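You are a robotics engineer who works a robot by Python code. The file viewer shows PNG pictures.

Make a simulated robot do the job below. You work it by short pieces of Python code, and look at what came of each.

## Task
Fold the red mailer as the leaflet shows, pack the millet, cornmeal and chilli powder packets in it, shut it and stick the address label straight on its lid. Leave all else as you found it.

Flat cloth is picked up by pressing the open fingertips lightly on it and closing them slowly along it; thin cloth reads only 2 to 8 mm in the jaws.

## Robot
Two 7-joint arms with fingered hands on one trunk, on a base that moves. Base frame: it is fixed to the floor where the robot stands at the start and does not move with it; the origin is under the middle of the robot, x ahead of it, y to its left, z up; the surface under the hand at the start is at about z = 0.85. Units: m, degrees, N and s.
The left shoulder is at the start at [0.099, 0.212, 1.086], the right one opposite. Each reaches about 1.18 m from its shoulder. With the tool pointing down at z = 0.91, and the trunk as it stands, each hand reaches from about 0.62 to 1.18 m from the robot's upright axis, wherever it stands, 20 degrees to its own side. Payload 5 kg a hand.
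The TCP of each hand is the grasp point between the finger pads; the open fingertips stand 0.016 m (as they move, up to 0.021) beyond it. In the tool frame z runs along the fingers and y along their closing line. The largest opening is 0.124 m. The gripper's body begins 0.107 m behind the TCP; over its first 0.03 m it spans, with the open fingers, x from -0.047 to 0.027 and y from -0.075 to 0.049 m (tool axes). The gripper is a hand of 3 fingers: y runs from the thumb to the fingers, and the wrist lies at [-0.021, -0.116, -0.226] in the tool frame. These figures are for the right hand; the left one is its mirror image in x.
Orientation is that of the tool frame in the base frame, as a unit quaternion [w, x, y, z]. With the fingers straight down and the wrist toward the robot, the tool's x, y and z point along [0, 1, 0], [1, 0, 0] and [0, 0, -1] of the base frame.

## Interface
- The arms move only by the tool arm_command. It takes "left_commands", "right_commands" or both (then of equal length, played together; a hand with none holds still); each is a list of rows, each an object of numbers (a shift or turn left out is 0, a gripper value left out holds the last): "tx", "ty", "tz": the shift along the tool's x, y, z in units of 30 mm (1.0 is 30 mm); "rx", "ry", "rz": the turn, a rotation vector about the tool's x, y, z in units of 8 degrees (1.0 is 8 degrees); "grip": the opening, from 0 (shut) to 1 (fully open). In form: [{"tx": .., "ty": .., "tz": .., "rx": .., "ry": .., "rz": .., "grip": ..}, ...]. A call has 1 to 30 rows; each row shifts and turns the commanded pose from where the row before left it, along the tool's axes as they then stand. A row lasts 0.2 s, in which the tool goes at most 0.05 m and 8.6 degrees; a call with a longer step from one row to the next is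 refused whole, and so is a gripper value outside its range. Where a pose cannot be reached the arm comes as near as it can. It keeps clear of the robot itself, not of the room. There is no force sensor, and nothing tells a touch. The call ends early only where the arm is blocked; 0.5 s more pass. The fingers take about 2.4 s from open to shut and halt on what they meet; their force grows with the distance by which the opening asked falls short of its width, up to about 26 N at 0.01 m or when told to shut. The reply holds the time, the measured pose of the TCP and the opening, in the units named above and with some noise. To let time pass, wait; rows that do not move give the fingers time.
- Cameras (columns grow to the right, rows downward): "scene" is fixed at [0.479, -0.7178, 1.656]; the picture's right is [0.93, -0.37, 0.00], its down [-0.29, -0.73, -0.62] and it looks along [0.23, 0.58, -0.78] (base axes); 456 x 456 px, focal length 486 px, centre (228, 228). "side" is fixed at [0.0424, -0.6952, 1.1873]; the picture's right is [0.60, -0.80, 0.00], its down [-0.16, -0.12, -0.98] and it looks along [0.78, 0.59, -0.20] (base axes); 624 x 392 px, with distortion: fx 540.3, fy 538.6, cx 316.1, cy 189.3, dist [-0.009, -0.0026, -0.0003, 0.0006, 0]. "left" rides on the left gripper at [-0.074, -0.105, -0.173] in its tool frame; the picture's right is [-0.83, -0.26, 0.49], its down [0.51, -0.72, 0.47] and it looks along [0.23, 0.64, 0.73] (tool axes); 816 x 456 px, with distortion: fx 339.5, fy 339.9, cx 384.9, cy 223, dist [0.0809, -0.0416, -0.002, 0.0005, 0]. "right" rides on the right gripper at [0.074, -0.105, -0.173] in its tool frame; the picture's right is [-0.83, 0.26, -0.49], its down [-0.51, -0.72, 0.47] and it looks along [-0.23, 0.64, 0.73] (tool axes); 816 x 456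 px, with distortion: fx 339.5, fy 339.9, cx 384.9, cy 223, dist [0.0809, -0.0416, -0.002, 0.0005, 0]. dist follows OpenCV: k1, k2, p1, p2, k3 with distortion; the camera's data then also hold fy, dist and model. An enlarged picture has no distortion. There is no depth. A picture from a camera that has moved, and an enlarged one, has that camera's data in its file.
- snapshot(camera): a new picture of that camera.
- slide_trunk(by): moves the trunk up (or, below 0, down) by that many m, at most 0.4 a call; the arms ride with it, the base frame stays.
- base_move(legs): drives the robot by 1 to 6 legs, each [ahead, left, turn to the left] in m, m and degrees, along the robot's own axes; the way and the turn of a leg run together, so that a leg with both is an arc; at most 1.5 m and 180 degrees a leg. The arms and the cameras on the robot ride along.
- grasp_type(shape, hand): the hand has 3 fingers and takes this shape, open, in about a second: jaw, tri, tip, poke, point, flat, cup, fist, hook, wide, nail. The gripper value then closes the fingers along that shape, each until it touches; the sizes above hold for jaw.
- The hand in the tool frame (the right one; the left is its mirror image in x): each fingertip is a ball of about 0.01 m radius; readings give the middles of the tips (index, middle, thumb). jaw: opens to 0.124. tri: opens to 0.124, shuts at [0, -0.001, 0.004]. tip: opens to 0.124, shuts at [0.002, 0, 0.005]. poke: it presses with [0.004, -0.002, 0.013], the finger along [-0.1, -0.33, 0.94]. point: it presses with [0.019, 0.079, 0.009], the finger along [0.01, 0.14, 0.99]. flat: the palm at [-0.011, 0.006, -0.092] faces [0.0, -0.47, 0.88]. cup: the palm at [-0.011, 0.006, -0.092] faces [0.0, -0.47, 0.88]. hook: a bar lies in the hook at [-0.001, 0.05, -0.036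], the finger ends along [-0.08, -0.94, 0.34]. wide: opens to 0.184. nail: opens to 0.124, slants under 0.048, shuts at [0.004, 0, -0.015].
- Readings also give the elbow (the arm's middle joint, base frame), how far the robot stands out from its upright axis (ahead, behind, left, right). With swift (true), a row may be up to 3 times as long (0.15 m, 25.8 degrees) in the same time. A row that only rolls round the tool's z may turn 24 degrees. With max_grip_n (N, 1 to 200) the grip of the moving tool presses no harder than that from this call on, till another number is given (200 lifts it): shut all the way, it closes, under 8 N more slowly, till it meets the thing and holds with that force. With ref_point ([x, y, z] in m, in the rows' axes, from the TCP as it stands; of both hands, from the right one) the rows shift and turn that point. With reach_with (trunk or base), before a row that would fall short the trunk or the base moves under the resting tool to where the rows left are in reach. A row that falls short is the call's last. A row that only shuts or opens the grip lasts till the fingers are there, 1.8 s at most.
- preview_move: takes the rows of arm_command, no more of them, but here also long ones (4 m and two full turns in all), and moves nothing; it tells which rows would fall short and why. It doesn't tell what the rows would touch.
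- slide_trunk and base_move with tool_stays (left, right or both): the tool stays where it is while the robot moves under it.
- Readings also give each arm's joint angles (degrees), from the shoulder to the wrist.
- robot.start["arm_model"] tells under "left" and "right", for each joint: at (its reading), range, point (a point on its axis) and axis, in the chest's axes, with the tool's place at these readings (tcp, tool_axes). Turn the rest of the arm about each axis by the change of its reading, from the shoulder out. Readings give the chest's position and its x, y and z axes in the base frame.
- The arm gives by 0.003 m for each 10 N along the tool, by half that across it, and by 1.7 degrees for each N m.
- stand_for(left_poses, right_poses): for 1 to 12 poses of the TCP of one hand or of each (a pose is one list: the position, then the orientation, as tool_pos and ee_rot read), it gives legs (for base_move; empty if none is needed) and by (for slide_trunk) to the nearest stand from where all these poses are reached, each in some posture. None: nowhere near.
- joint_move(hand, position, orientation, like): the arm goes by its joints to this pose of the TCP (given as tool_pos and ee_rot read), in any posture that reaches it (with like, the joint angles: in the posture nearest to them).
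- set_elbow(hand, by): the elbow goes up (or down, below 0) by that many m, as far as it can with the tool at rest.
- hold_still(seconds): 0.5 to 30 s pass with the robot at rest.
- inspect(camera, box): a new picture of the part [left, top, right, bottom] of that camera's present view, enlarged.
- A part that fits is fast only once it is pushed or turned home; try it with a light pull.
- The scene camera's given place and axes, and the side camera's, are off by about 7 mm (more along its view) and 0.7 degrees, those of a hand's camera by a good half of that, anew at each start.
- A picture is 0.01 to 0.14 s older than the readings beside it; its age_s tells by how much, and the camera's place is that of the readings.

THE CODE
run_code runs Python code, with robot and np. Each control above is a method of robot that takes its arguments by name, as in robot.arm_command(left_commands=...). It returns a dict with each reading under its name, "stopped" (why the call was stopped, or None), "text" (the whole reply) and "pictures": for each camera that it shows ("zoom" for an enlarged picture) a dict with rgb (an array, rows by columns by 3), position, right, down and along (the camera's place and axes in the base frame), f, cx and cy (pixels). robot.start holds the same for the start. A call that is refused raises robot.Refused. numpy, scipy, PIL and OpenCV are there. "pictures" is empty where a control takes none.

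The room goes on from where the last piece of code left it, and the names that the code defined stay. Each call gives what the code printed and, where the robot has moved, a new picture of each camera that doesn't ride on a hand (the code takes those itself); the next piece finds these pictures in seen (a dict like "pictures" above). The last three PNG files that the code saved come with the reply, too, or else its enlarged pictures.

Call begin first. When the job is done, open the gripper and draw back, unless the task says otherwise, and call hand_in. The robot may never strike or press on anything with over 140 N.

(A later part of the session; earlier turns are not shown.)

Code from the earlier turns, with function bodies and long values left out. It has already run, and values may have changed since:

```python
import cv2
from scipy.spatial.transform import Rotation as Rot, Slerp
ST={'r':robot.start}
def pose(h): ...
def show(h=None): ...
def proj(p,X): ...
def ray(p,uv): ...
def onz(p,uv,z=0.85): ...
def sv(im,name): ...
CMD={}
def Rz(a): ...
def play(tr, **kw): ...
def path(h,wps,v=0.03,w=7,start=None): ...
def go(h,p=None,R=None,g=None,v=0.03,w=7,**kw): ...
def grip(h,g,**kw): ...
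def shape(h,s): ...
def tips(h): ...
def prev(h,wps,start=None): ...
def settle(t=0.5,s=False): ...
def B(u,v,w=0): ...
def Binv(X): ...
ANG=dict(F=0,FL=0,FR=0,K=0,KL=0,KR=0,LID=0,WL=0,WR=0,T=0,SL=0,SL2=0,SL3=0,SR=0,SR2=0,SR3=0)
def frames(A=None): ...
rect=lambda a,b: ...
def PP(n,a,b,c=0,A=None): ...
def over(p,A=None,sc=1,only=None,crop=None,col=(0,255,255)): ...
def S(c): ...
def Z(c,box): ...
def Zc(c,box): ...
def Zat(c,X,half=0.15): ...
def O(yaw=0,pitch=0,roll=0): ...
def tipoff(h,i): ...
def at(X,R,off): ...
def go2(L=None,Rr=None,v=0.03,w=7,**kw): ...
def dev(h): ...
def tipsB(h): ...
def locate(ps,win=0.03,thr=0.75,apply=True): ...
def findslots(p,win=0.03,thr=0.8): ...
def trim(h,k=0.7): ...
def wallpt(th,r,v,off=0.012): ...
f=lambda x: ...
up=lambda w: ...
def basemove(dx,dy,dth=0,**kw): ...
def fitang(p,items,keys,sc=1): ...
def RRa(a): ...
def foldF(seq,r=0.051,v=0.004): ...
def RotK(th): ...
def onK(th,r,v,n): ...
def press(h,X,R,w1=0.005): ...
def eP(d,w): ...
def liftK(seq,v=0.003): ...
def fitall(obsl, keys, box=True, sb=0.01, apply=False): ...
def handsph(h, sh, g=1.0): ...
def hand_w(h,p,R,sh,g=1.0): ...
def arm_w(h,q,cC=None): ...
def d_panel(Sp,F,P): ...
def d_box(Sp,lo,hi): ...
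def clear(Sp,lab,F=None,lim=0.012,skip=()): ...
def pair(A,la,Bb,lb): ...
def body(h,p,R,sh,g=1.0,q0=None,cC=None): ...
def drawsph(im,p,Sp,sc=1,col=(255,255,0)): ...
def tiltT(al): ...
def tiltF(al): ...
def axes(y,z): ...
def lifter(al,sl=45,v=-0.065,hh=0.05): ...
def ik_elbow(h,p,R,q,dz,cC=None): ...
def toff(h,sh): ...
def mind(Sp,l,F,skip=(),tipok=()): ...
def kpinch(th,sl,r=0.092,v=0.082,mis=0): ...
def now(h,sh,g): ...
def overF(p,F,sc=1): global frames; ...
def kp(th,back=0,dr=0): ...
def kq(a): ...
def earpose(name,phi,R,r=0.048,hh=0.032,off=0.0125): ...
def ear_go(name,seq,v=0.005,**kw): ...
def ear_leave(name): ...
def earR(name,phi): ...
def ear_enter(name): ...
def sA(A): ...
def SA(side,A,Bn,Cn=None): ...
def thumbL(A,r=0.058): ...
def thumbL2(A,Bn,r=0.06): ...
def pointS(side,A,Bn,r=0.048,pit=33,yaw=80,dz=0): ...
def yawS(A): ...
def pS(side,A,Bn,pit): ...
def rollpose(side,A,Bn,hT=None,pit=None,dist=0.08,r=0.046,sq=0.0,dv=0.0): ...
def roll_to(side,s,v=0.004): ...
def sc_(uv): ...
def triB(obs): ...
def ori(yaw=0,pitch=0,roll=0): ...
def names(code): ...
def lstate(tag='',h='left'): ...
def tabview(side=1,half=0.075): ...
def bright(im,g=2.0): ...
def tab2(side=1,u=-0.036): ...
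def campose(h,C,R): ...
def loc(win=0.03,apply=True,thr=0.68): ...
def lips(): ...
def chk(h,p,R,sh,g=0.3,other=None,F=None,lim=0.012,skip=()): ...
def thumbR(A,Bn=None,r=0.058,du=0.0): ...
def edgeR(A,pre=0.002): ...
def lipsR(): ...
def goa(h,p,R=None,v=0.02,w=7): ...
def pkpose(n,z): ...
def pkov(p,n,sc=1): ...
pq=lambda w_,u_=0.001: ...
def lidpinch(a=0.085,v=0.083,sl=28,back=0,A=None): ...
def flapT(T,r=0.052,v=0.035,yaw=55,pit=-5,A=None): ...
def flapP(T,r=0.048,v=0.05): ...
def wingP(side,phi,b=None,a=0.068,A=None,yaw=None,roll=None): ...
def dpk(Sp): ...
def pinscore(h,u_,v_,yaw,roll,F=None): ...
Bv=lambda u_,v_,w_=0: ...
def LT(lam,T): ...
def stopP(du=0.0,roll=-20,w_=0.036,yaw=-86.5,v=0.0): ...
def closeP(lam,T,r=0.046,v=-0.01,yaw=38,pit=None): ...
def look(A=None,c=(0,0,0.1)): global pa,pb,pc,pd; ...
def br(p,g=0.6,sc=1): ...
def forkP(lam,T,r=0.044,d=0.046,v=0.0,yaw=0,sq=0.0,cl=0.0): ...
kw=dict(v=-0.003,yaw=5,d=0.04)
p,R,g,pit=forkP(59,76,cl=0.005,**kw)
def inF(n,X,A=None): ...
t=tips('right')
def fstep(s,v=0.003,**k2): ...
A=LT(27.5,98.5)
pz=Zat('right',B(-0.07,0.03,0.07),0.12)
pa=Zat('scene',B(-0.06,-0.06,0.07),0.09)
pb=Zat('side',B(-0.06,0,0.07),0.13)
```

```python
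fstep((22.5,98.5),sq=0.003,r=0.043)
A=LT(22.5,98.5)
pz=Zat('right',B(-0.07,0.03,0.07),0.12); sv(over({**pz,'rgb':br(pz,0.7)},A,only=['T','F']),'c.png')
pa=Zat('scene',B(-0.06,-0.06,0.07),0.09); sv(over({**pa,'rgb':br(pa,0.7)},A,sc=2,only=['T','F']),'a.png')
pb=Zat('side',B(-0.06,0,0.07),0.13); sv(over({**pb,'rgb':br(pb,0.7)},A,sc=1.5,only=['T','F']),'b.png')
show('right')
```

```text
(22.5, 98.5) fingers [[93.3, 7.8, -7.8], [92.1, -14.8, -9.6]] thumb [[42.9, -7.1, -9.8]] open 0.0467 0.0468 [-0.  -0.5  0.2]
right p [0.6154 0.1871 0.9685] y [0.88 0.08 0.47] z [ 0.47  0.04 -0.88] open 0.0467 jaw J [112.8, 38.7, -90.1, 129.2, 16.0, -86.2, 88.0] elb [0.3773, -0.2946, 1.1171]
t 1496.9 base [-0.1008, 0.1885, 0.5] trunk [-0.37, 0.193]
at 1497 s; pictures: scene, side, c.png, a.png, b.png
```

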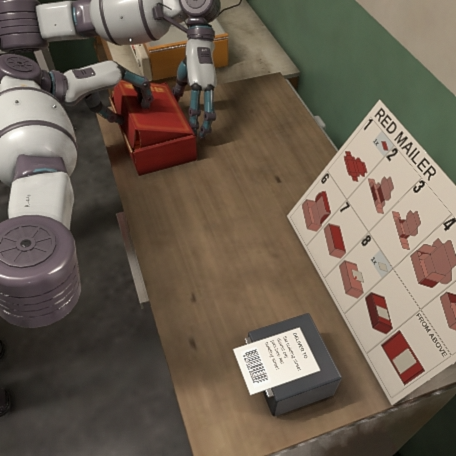

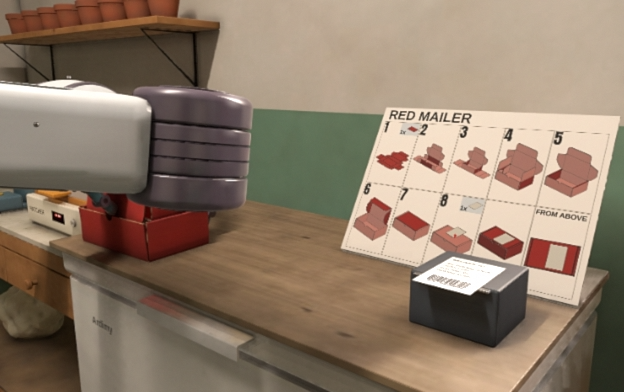

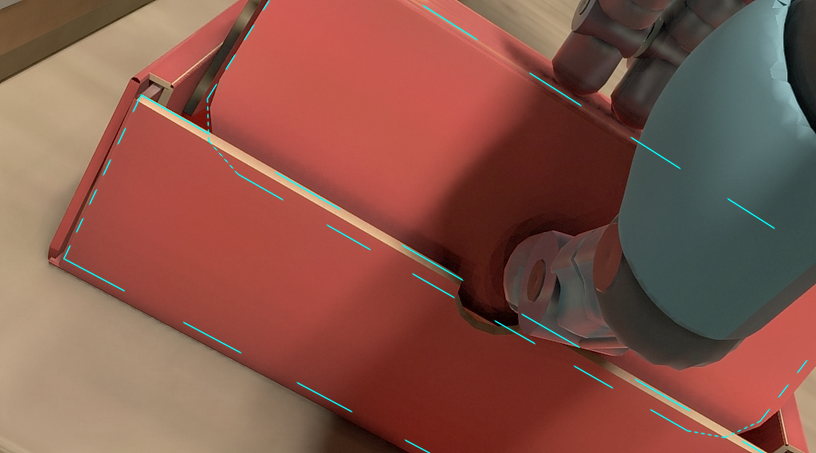

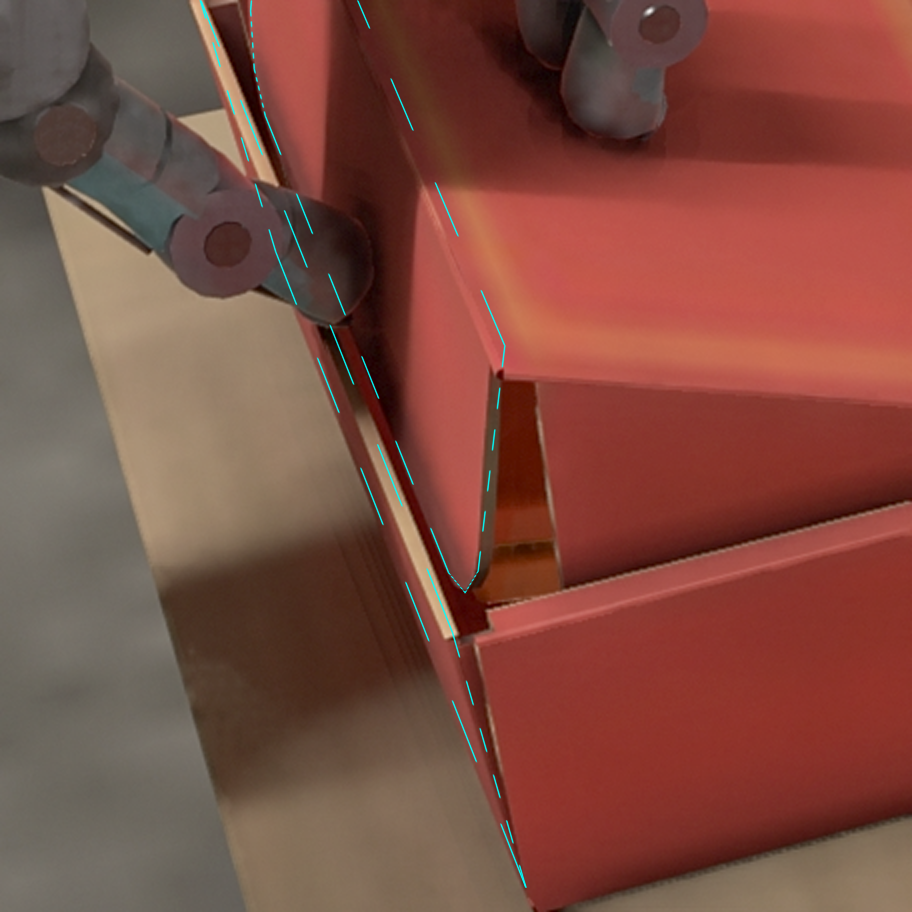

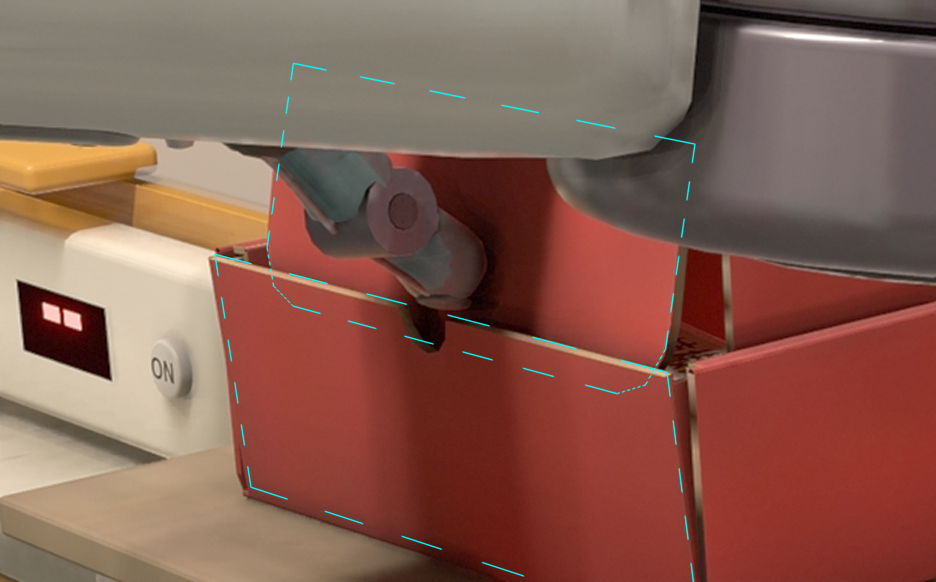

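```python
def lidP(lam,pit,d=0.04,c=-0.0095,v=-0.003,yaw=5):
    op=ST['r']['right_opening']; R=O(yaw,pit)
    return at(PP('LID',0.133-d,v,c,LT(lam,90)),R,(-0.004,0.0467/2+0.010,0.0045)),R
print(Binv(lidP(22.5,28)[0]),Binv(CMD['right'][0]))
for lam,pit in [(22,18),(19,5),(14,0),(8,-5)]:
    p,R=lidP(lam,pit); print(chk('right',p,R,'jaw',0.38,F=frames(LT(lam,95)),lim=0.008,other=(*pose('left'),'jaw',1.0))[2:])
    go('right',p,R,v=0.004,w=3); t=tips('right'); print(lam,inF('LID',t[:2],LT(lam,90)).tolist(),dev('right'),ST['r']['right_opening'])
look(LT(8,92),c=(-0.02,0,0.06))
```

```text
[-0.0438 -0.0018  0.1032] [-0.0443 -0.0032  0.1024]
[{'LID': ('ixT', -3), 'T': ('thT', 3)}, ('md1', 'ix0', 80)]
22 [[92.1, 8.9, -8.2], [90.8, -13.8, -10.0]] [ 0.8 -0.7 -0.5] 0.0453
[{'LID': ('ixT', -3)}, ('md0', 'ix0', 75)]
19 [[94.3, 8.8, -10.0], [92.4, -15.9, -11.2]] [-0.2 -0.9  2.1] 0.0465
[{'LID': ('ixT', -3)}, ('md0', 'ix0', 72)]
14 [[93.2, 9.6, -10.1], [92.3, -14.4, -11.2]] [ 0.8 -0.1  1.9] 0.046
[{'LID': ('ixT', -3)}, ('md0', 'ix0', 68)]
8 [[94.1, 8.9, -9.3], [91.9, -14.4, -9.3]] [-0.3 -0.5 -0. ] 0.0465
at 1502 s; pictures: scene, side, a.png, b.png, c.png
```

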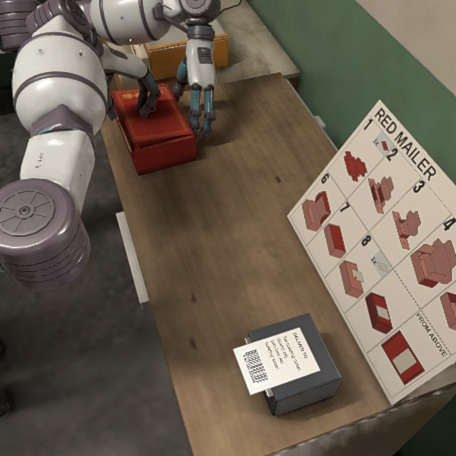

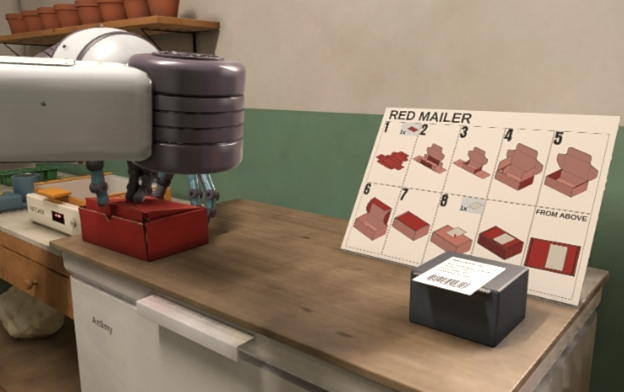

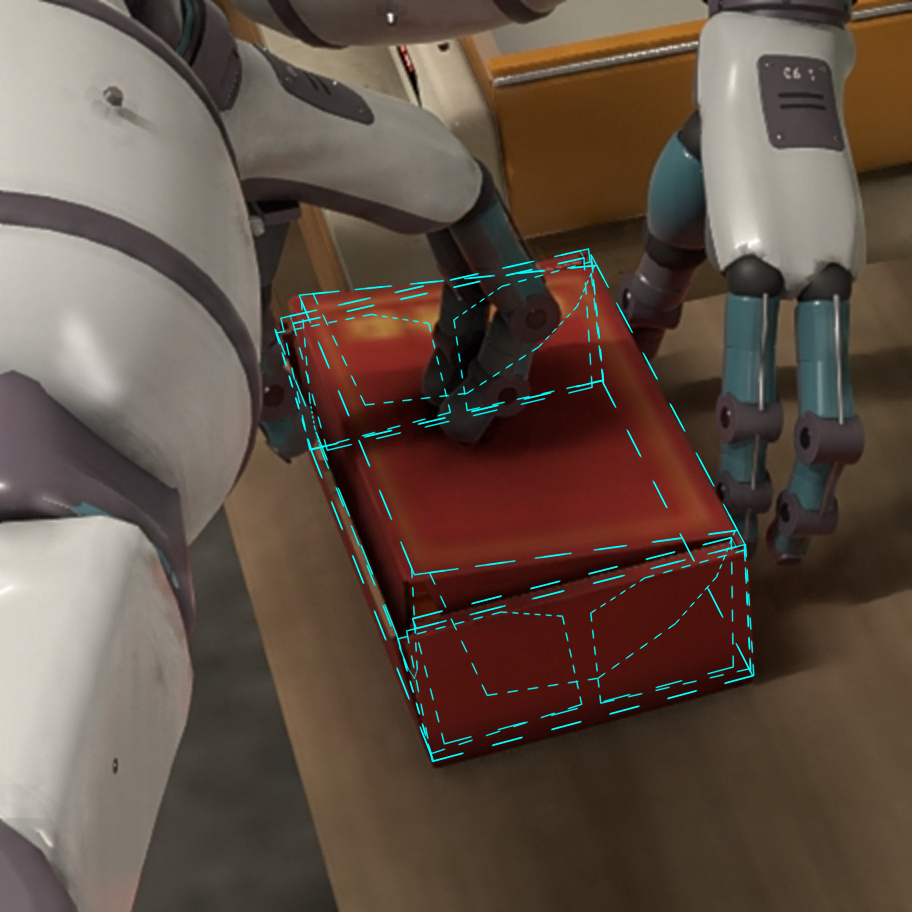

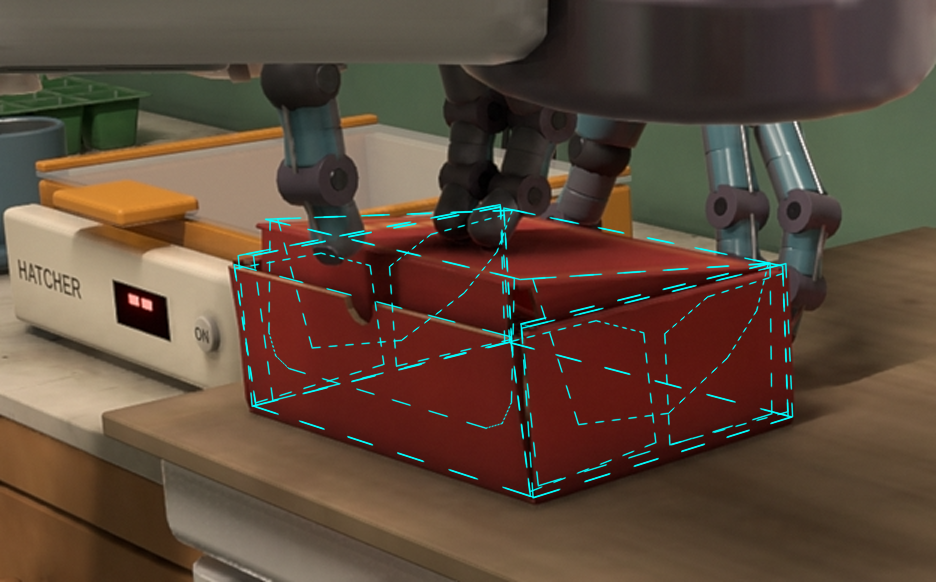

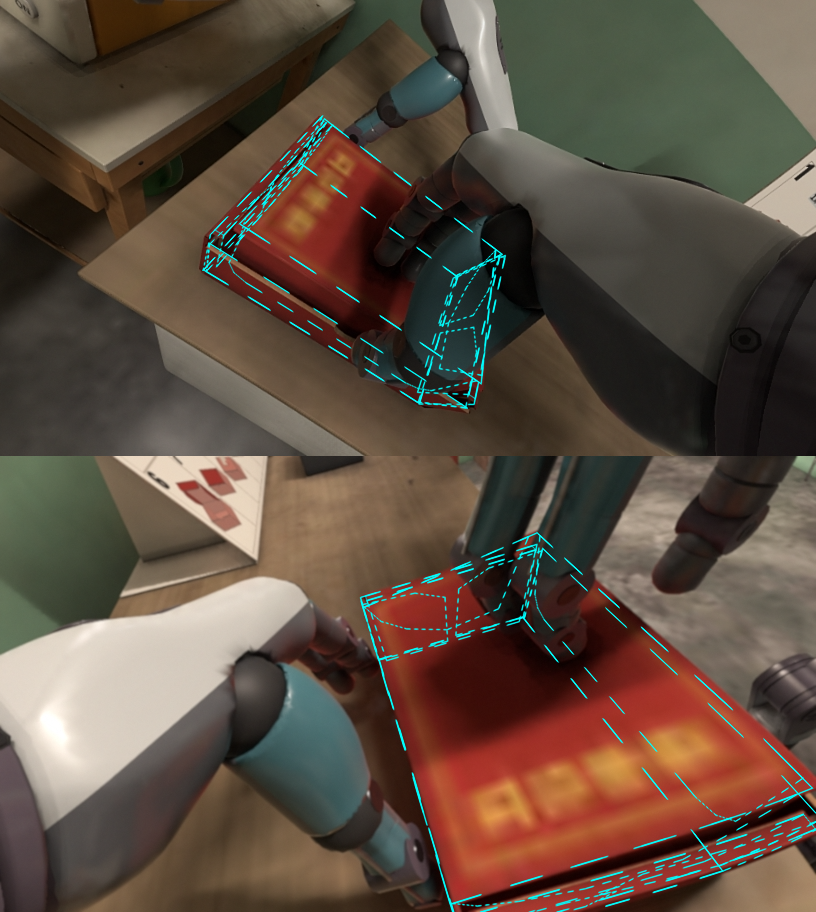

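```python
for lam in [4,1,-1,-2.5,-4]:
    p,R=lidP(lam,-6); go('right',p,R,v=0.002,w=3); settle(); print(lam,tipsB('right')[:,[0,2]].tolist(),dev('right'),ST['r']['right_opening'])
    if dev('right')[2]>7: break
look(LT(0,87),c=(-0.02,0,0.06))
```

```text
4 [[-0.0216, 0.085], [-0.0196, 0.085], [-0.0876, 0.0928]] [ 0.9 -0.6 -1.1] 0.0457
1 [[-0.0244, 0.0796], [-0.0215, 0.0809], [-0.0895, 0.0888]] [-0.2  0.9 -0.4] 0.0458
-1 [[-0.0257, 0.079], [-0.0227, 0.0773], [-0.0907, 0.0852]] [-1.1 -1.3 -0.7] 0.0469
  dev right [0.7 0.5 2.4] mm 0.6 deg
-2.5 [[-0.024, 0.0776], [-0.0216, 0.0779], [-0.0896, 0.0855]] [0.2 0.2 2.2] 0.0462
  dev right [0.9 0.3 4.9] mm 0.8 deg
-4 [[-0.0245, 0.0778], [-0.0209, 0.078], [-0.089, 0.0852]] [0.9 0.3 4.6] 0.0452
at 1511 s; pictures: scene, side, a.png, b.png, c.png
```

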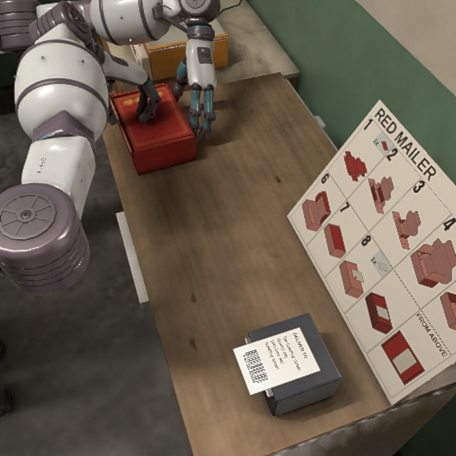

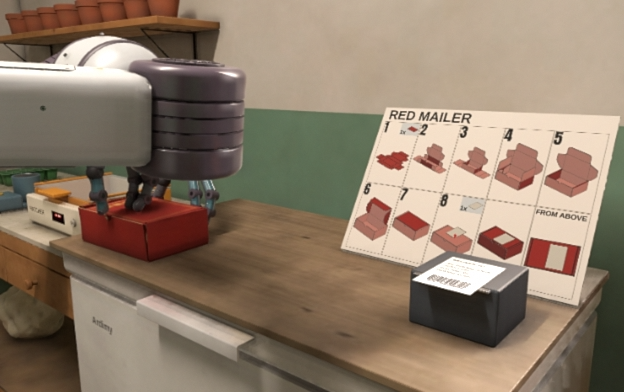

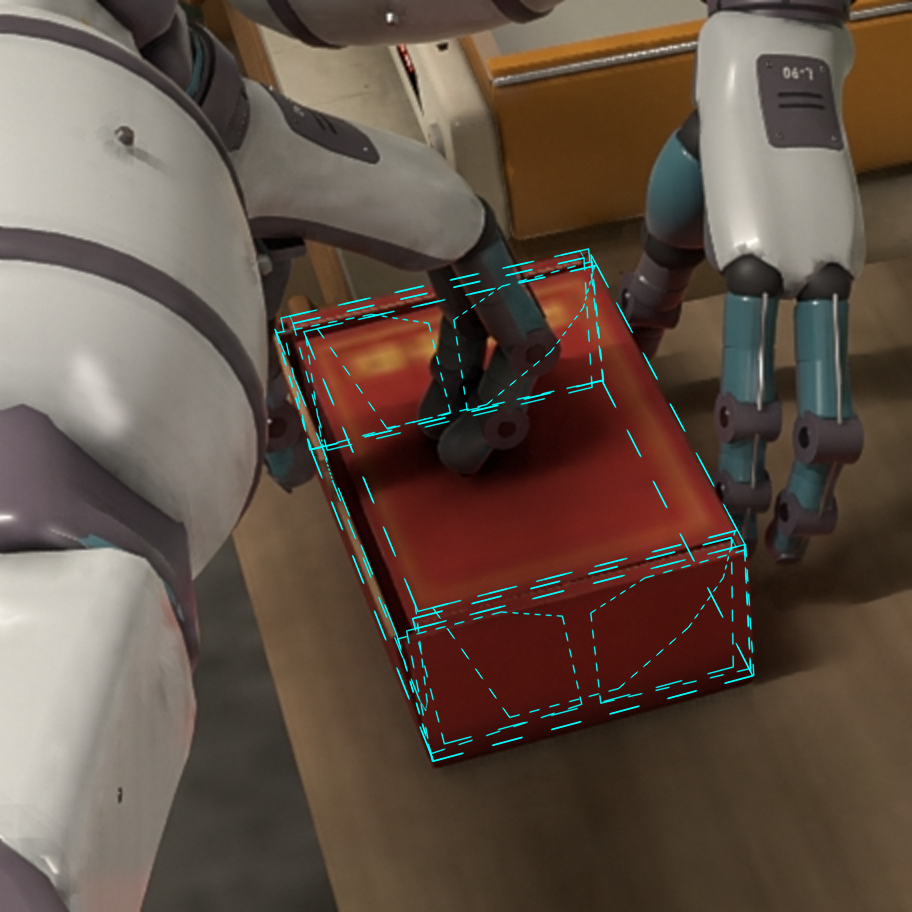

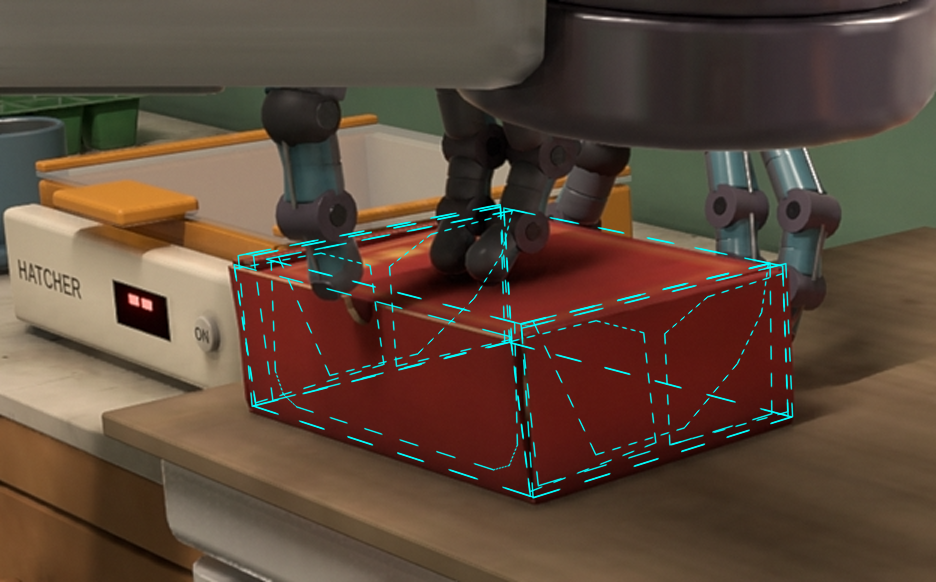

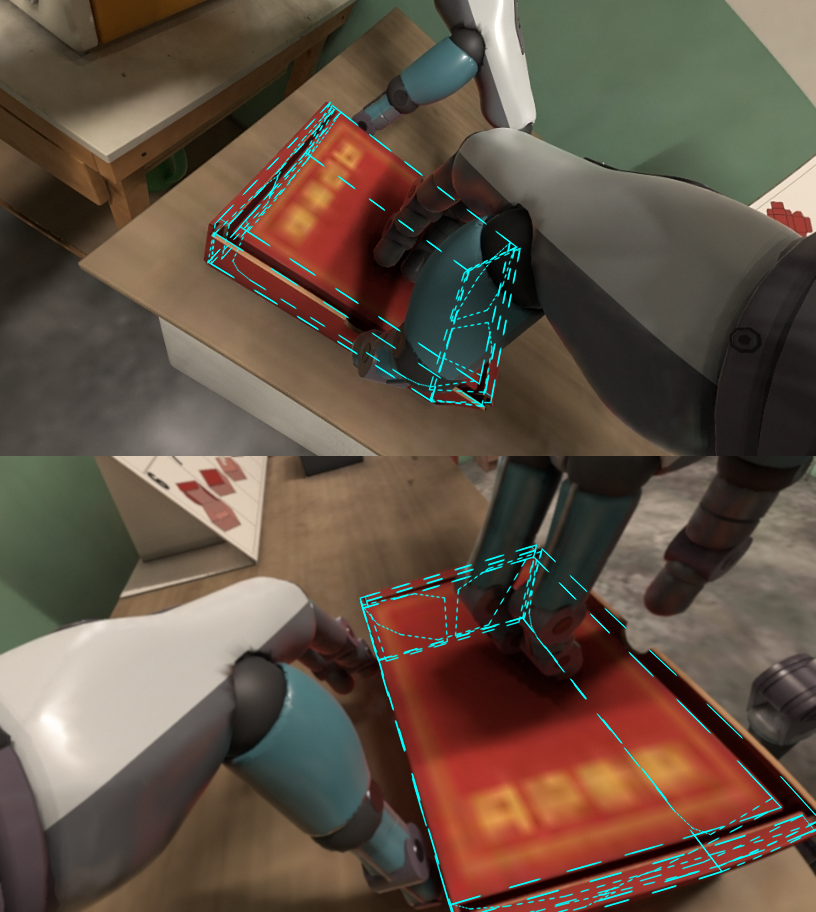

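```python
settle(3)
p,R=lidP(0,-6); go('right',p,R,v=0.002); go('right',p+up(0.02),v=0.003); go('right',p+up(0.06),v=0.01)
pL,RL=CMD['left']; go('left',pL+Bv(0.015,0,0.0),v=0.003); go('left',pL+Bv(0.025,0.02,0.06),v=0.012)
settle(2)
look(LT(0,87),c=(-0.02,0,0.06))
```

```text
at 1526 s; pictures: scene, side, a.png, b.png, c.png
```

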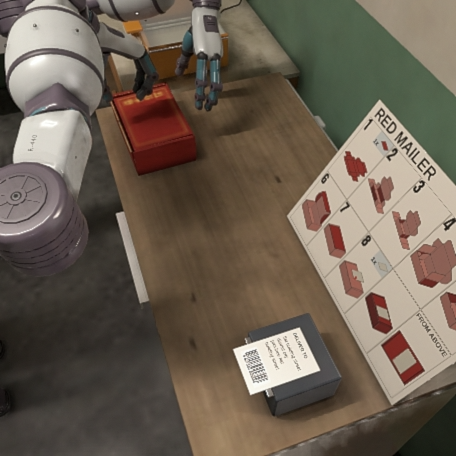

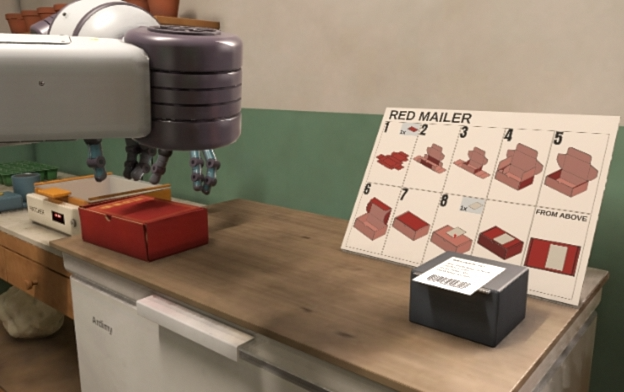

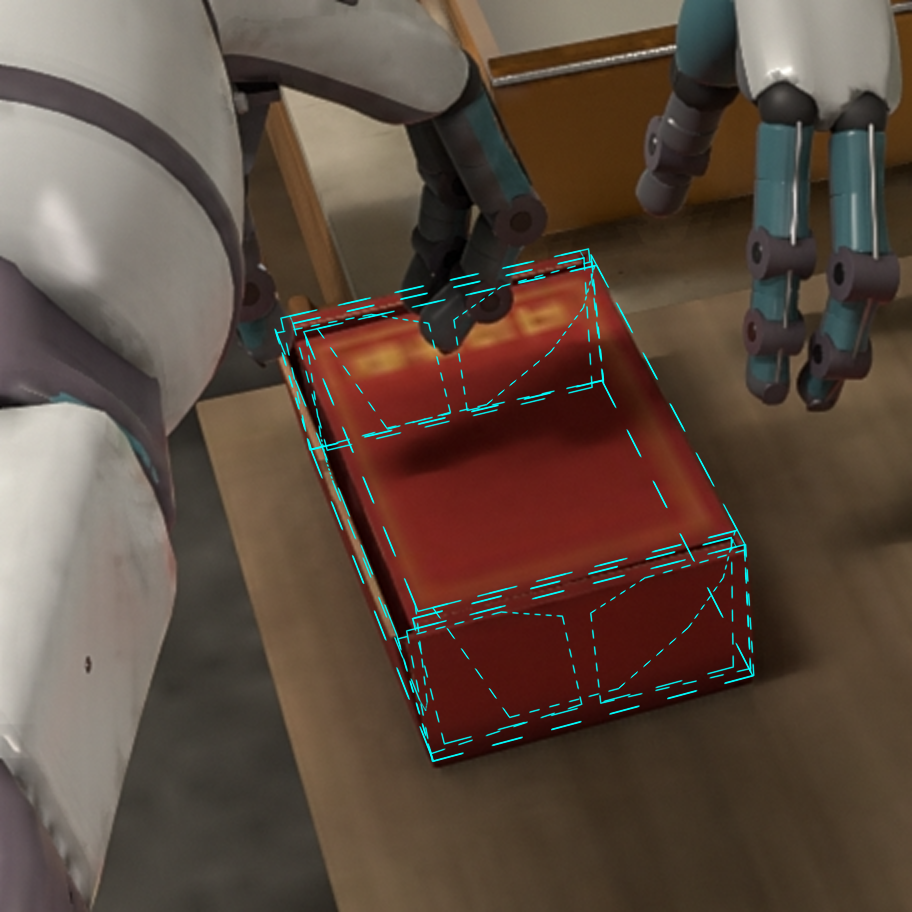

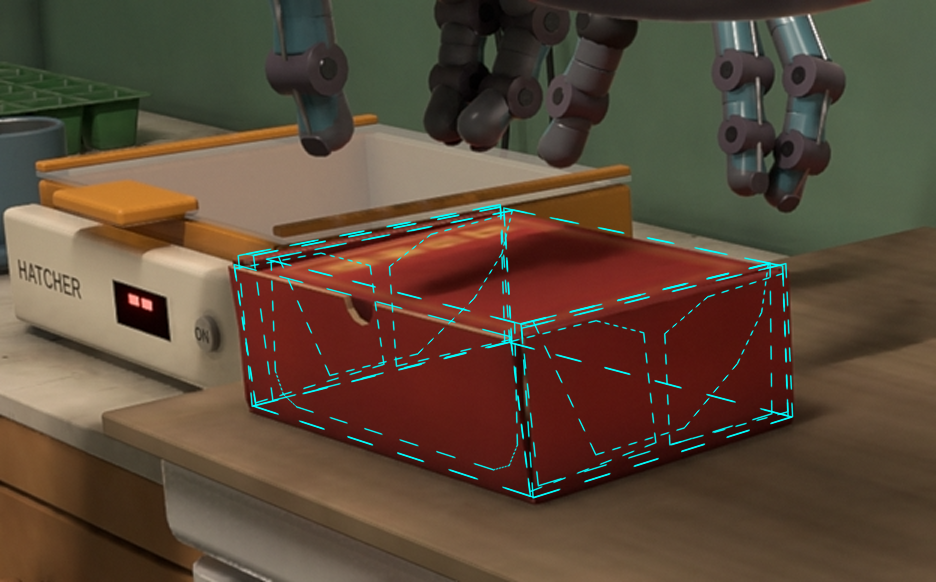

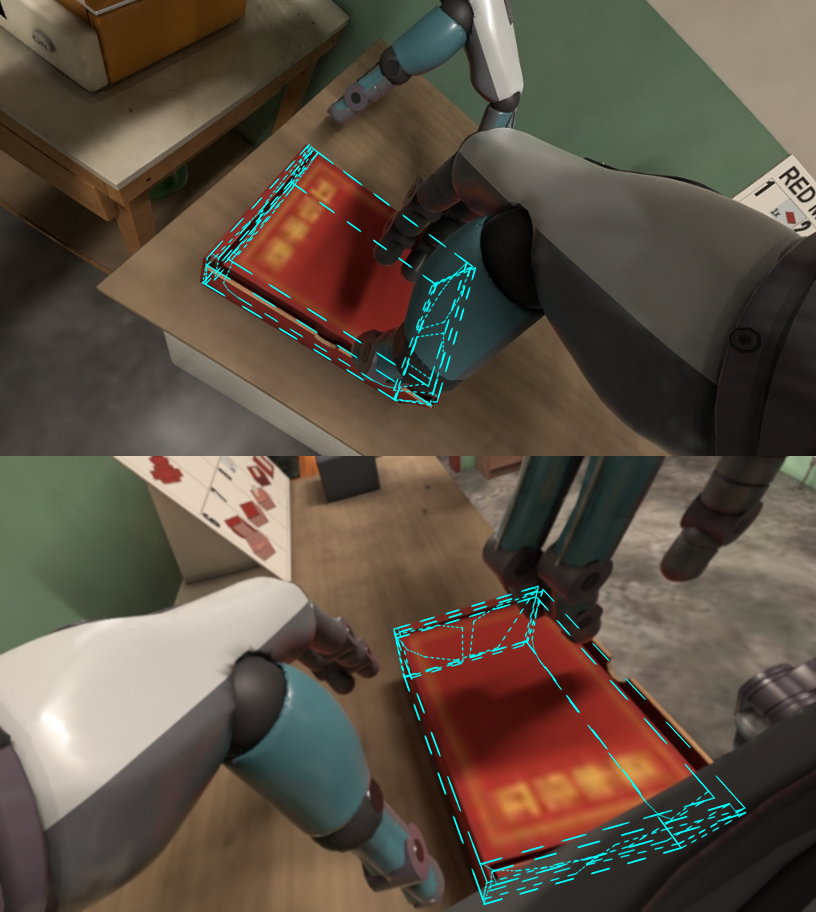

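```python
ANG.update(LT(-1,86)); ANG['WL']=88; ANG['WR']=88
go('left',B(0.10,0.20,0.20),O(-80),v=0.025)
W=[(np.array([0.60,0.05,1.10]),ori(0,0)),(np.array([0.56,-0.30,1.12]),ori(-20,5))]
for q in W: print(chk('right',*q,'jaw',0.4,lim=0.05))
print(prev('right',W))
go('right',*W[0],v=0.03); go('right',*W[1],v=0.04)
show()
a=Zc('side',[420,190,600,303]); b=Zc('side',[395,235,545,329]); c=Zc('scene',[225,300,345,420])
sv(np.asarray(a['rgb']).astype(np.uint8),'a.png'); sv(np.asarray(b['rgb']).astype(np.uint8),'b.png'); sv(br(c,1,2),'c.png')
```

```text
[True, [124.0, 50.0, -74.0, 120.0, 66.0, -91.0, 67.0], {}]
[True, [123.0, 84.0, -72.0, 119.0, 66.0, -83.0, 54.0], {}]
every row is in reach
right fingertips at the last pose, as now bent (base frame): [[0.598, -0.304, 1.119], [0.589, -0.326, 1.119], [0.531, -0.289, 1.114]]
  dev right [-1.2 -1.6 -1.8] mm 0.4 deg
  dev right [3.8 0.4 2.2] mm 0.6 deg
left p [0.7608 0.3908 1.0668] y [ 0.17 -0.99  0.01] z [ 0.   -0.01 -1.  ] open 0.1164 jaw J [106.0, 34.1, -47.0, 70.1, 94.6, -93.0, -47.7] elb [0.3853, 0.6493, 1.105]
right p [ 0.5638 -0.2996  1.1222] y [ 0.94 -0.33  0.08] z [ 0.08 -0.03 -1.  ] open 0.0454 jaw J [117.6, 83.9, -66.7, 118.6, 65.7, -82.5, 52.8] elb [0.0715, -0.4978, 1.1966]
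t 1535.3 base [-0.1008, 0.1885, 0.5] trunk [-0.379, 0.184]
at 1536 s; pictures: scene, side, a.png, b.png, c.png
```

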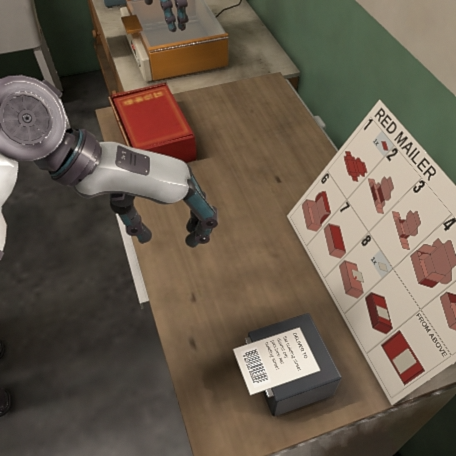

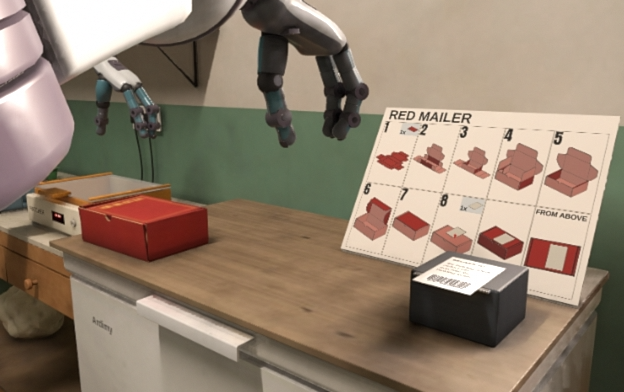

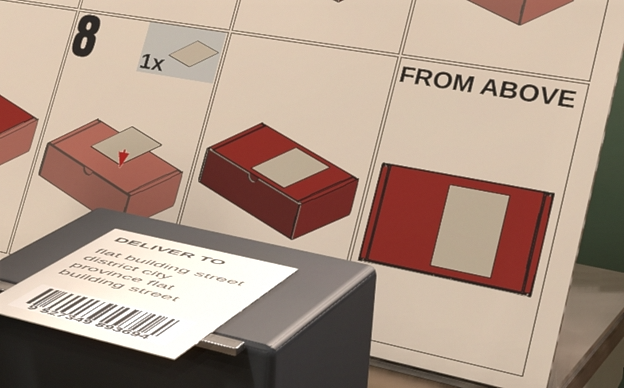

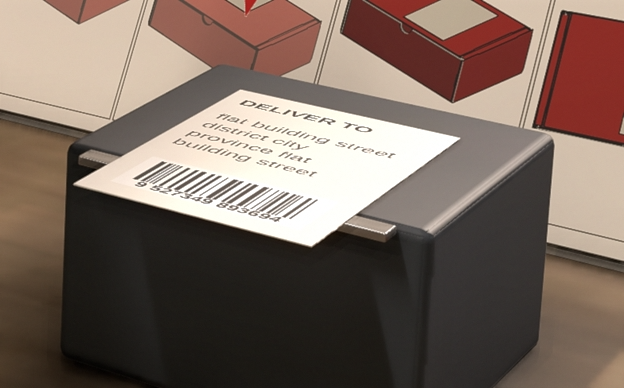

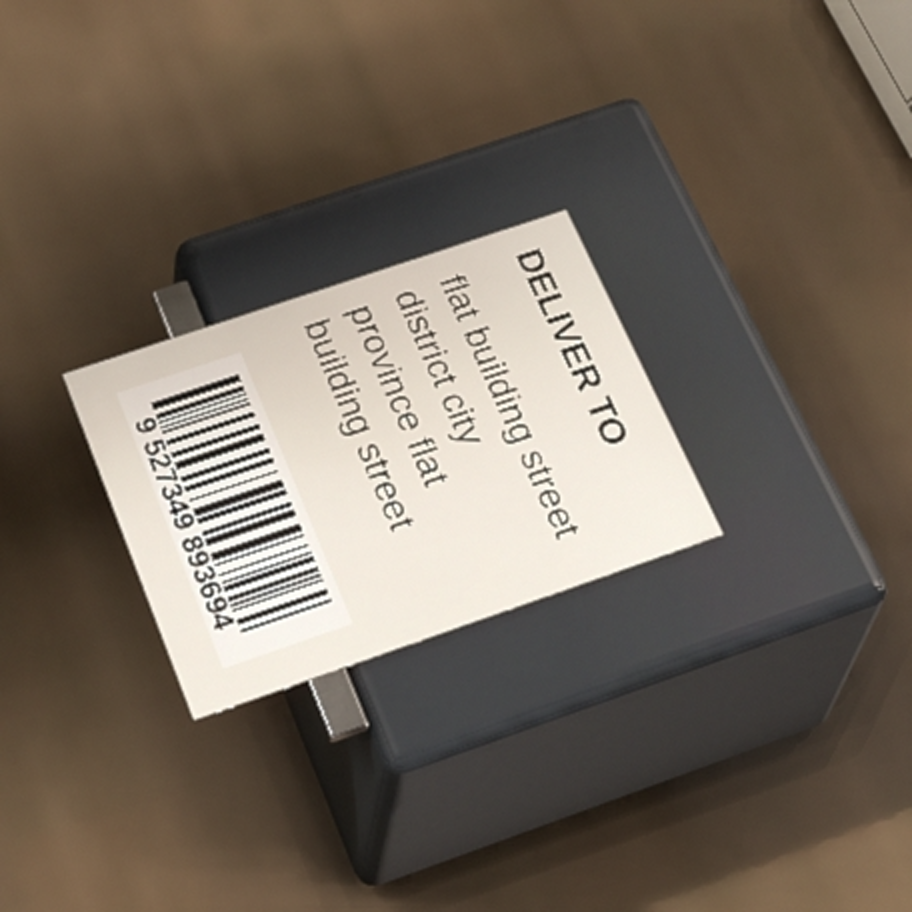

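```python
cs=[(63,375),(195,720),(723,534),(567,210)]; bs=[(73,186),(311,247),(461,138),(240,90)]
def tri2(obs):
    A=np.zeros((3,3)); bb=np.zeros(3)
    for p,uv in obs:
        d=ray(p,uv); d=np.array(d[1] if isinstance(d,tuple) else d).reshape(3); d/=np.linalg.norm(d); M=np.eye(3)-np.outer(d,d); A+=M; bb+=M@np.array(p['position'])
    X=np.linalg.solve(A,bb); return X,[ (proj(p,X)[0]-np.array(uv)).round(1).tolist() for p,uv in obs]
us=lambda uv,sc:(np.array(uv)+0.5)/sc-0.5
LC=[]
for u1,u2 in zip(cs,bs):
    X,e=tri2([(c,us(u1,2)),(b,u2)]); LC.append(X); print(X.round(4),e)
LC=np.array(LC); print([np.linalg.norm(LC[i]-LC[(i+1)%4]).round(4) for i in range(4)])
for nm,u1,u2 in [('lip R',(333,740),(385,236)),('lip L',(153,292),(79,158)),('bot FR',(372,884),None)]:
    if u2: print(nm,tri2([(c,us(u1,2)),(b,u2)]))
    else: print(nm,onz(c,us(u1,2),0.863))
z=Zc('side',[505,225,601,285]); sv(br(z,1,2),'a.png'); z2=Zc('scene',[372,320,436,392]); sv(br(z2,1,2),'b.png'); sv(br(S('right'),1),'c.png')
```

```text
[ 0.6156 -0.4179  0.937 ] [[0.3, 0.4], [-0.7, -0.3]]
[ 0.612  -0.4939  0.9375] [[-0.2, -0.3], [0.4, 0.2]]
[ 0.7262 -0.499   0.9373] [[-0.3, -0.5], [0.7, 0.2]]
[ 0.7301 -0.4229  0.9369] [[-0.3, -0.3], [0.5, 0.2]]
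[np.float64(0.076), np.float64(0.1144), np.float64(0.0762), np.float64(0.1147)]
lip R (array([ 0.6357, -0.5068,  0.936 ]), [[-0.5, -0.8], [1.3, 0.5]])
lip L (array([ 0.6405, -0.4074,  0.9361]), [[0.3, 0.4], [-0.6, -0.3]])
bot FR [[ 0.6461 -0.5166  0.863 ]]
at 1538 s; pictures: a.png, b.png, c.png
```

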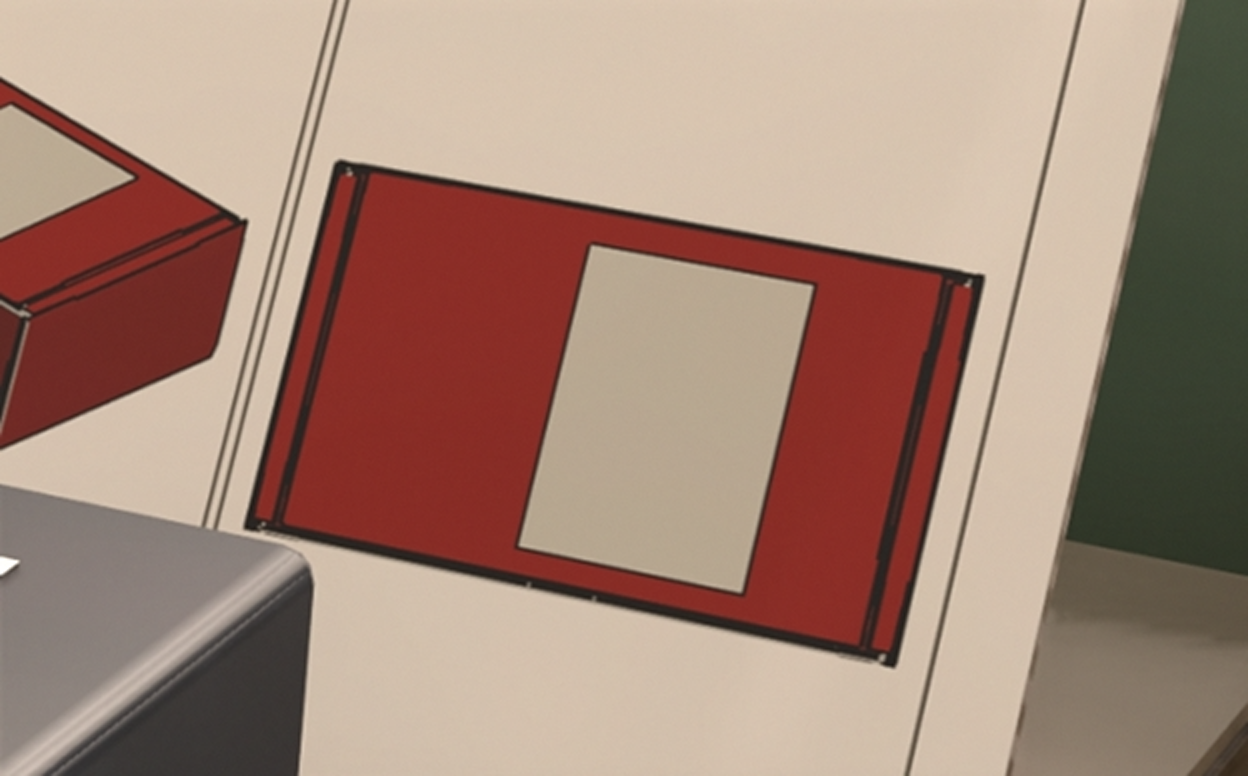

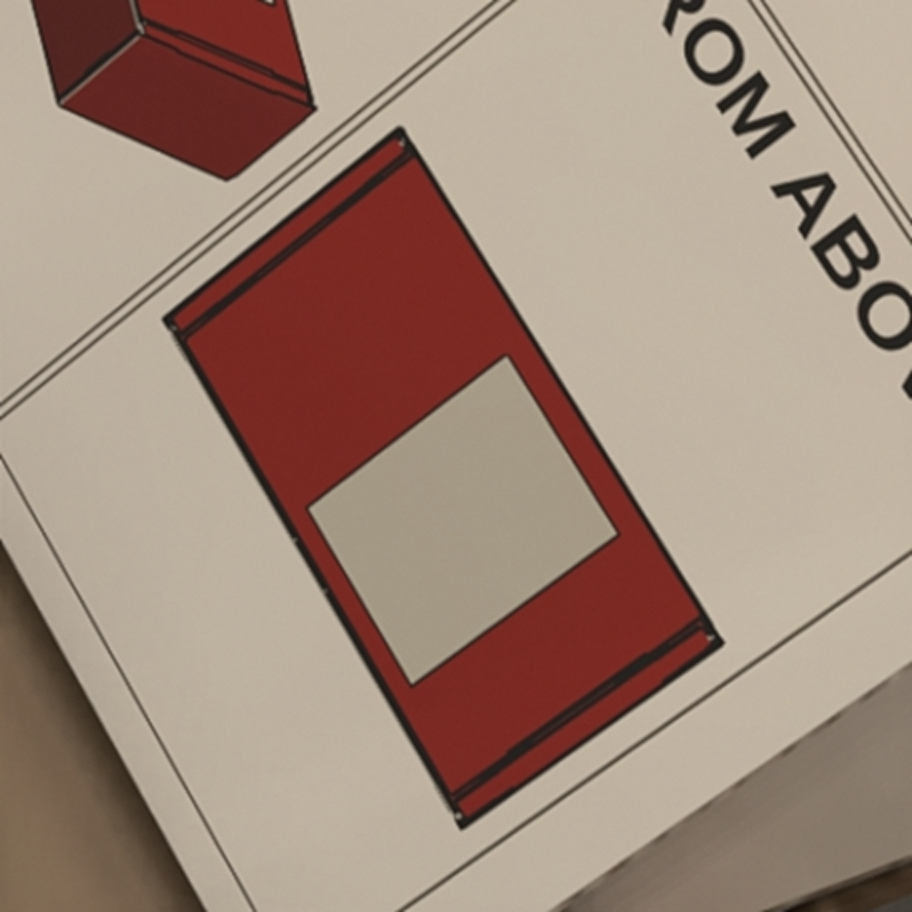

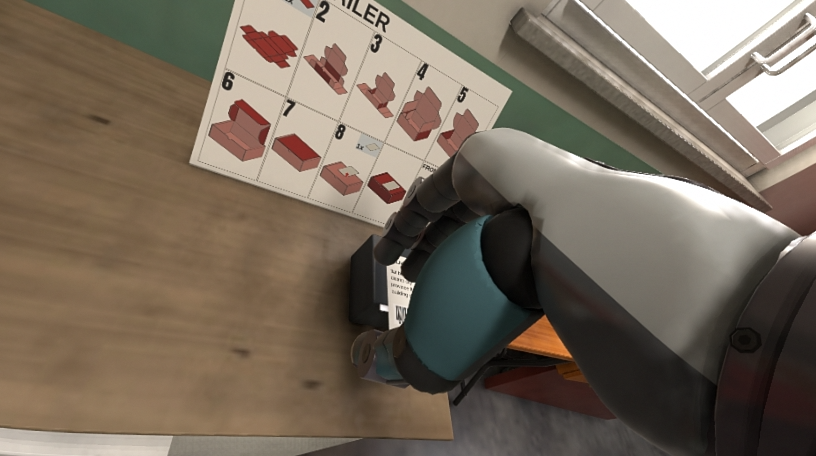

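```python
for src,lab in [([(338,161),(983,277),(895,665),(247,527)],[(591,244),(816,284),(744,594),(517,547)]),([(401,128),(723,643),(462,828),(164,319)],[(507,355),(618,535),(413,687),(307,508)])]:
    dst=np.float32([(0.071,0.1085),(0.071,-0.1085),(-0.071,-0.1085),(-0.071,0.1085)])
    H=cv2.getPerspectiveTransform(np.float32(src),dst); Q=cv2.perspectiveTransform(np.float32([lab]),H)[0]; print(Q.round(4),Q.mean(0).round(4))
LAB=dict(c=LC.mean(0),yaw=np.degrees(np.arctan2(*(LC[2]+LC[3]-LC[0]-LC[1])[[1,0]]))); print(LAB)
```

```text
[[ 0.0572  0.0176]
 [ 0.0577 -0.0572]
 [-0.0574 -0.0572]
 [-0.0576  0.0181]] [-0.     -0.0197]
[[ 0.0574  0.0177]
 [ 0.0571 -0.0573]
 [-0.0575 -0.0579]
 [-0.0578  0.0177]] [-0.0002 -0.0199]
{'c': array([ 0.671 , -0.4584,  0.9372]), 'yaw': np.float64(-2.513048991515997)}
at 1538 s; pictures: none, as the robot has not moved
```

```python
for g in (0.0,0.15):
    s,l=handsph('right','jaw',g)
    print(g); 
    for nm in dict.fromkeys(l):
        ii=[i for i,x in enumerate(l) if x==nm]; print('  ',nm,(s[ii[0]]*1000).round().tolist(),(s[ii[-1]]*1000).round().tolist())
def Rlev(yaw,pd,opt):
    z=np.array([np.cos(np.radians(pd)),0,-np.sin(np.radians(pd))]); u=np.array([np.sin(np.radians(pd)),0,np.cos(np.radians(pd))]); y=u if opt==1 else -u
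    return Rz(yaw)@np.array([np.cross(y,z),y,z]).T
def R2q_(R): q=Rot.from_matrix(R).as_quat(); return [q[3],q[0],q[1],q[2]]
for opt in (1,2):
    P1=[0.622,-0.456,0.937]+R2q_(Rlev(-2.5,12,opt)); P2=list(B(-0.042,-0.02,0.10))+R2q_(Rlev(-0.4,18,opt))
    for PP_ in ([P1],[P2],[P1,P2]):
        r=robot.stand_for(right_poses=[[float(x) for x in q] for q in PP_]); print(opt,len(PP_),r['text'][:300])
```

```text
0.0
   ix0 [17.0, 35.0, -100.0, 12.0] [12.0, 22.0, -43.0, 13.0]
   ix1 [12.0, 22.0, -43.0, 13.0] [9.0, 12.0, -12.0, 12.0]
   ix2 [9.0, 12.0, -12.0, 12.0] [8.0, 11.0, -4.0, 9.0]
   ixT [8.0, 10.0, 5.0, 9.0] [8.0, 10.0, 5.0, 9.0]
   md0 [-16.0, 40.0, -100.0, 12.0] [-16.0, 41.0, -40.0, 13.0]
   md1 [-16.0, 41.0, -40.0, 13.0] [-16.0, 24.0, -8.0, 12.0]
   md2 [-16.0, 24.0, -8.0, 12.0] [-16.0, 17.0, -2.0, 9.0]
   mdT [-16.0, 10.0, 5.0, 9.0] [-16.0, 10.0, 5.0, 9.0]
   th0 [18.0, -38.0, -122.0, 20.0] [10.0, -36.0, -62.0, 16.0]
   th1 [10.0, -36.0, -62.0, 16.0] [4.0, -24.0, -21.0, 13.0]
   th2 [4.0, -24.0, -21.0, 13.0] [1.0, -14.0, -4.0, 9.0]
   thT [-0.0, -10.0, 4.0, 9.0] [-0.0, -10.0, 4.0, 9.0]
   palm [10.0, 22.0, -108.0, 18.0] [-22.0, -50.0, -145.0, 26.0]
   wrist [-18.0, -75.0, -172.0, 40.0] [-21.0, -116.0, -226.0, 40.0]
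   cam [74.0, -105.0, -178.0, 22.0] [20.0, -110.0, -210.0, 12.0]
0.15
   ix0 [17.0, 35.0, -100.0, 12.0] [12.0, 32.0, -43.0, 13.0]
   ix1 [12.0, 32.0, -43.0, 13.0] [9.0, 23.0, -13.0, 12.0]
   ix2 [9.0, 23.0, -13.0, 12.0] [8.0, 21.0, -4.0, 9.0]
   ixT [8.0, 19.0, 5.0, 9.0] [8.0, 19.0, 5.0, 9.0]
   md0 [-16.0, 40.0, -100.0, 12.0] [-16.0, 49.0, -42.0, 13.0]
   md1 [-16.0, 49.0, -42.0, 13.0] [-16.0, 33.0, -9.0, 12.0]
   md2 [-16.0, 33.0, -9.0, 12.0] [-16.0, 26.0, -2.0, 9.0]
   mdT [-16.0, 19.0, 5.0, 9.0] [-16.0, 19.0, 5.0, 9.0]
   th0 [18.0, -38.0, -122.0, 20.0] [10.0, -43.0, -62.0, 16.0]
   th1 [10.0, -43.0, -62.0, 16.0] [4.0, -33.0, -21.0, 13.0]
   th2 [4.0, -33.0, -21.0, 13.0] [1.0, -24.0, -4.0, 9.0]
   thT [-0.0, -19.0, 4.0, 9.0] [-0.0, -19.0, 4.0, 9.0]
   palm [10.0, 22.0, -108.0, 18.0] [-22.0, -50.0, -145.0, 26.0]
   wrist [-18.0, -75.0, -172.0, 40.0] [-21.0, -116.0, -226.0, 40.0]
   cam [74.0, -105.0, -178.0, 22.0] [20.0, -110.0, -210.0, 12.0]
1 1 legs: []
by: 0.0
1 1 legs: []
by: 0.0
1 2 legs: []
by: 0.0
2 1 legs: []
by: 0.0
2 1 legs: []
by: 0.0
2 2 legs: []
by: 0.0
at 1541 s; pictures: scene, side
```

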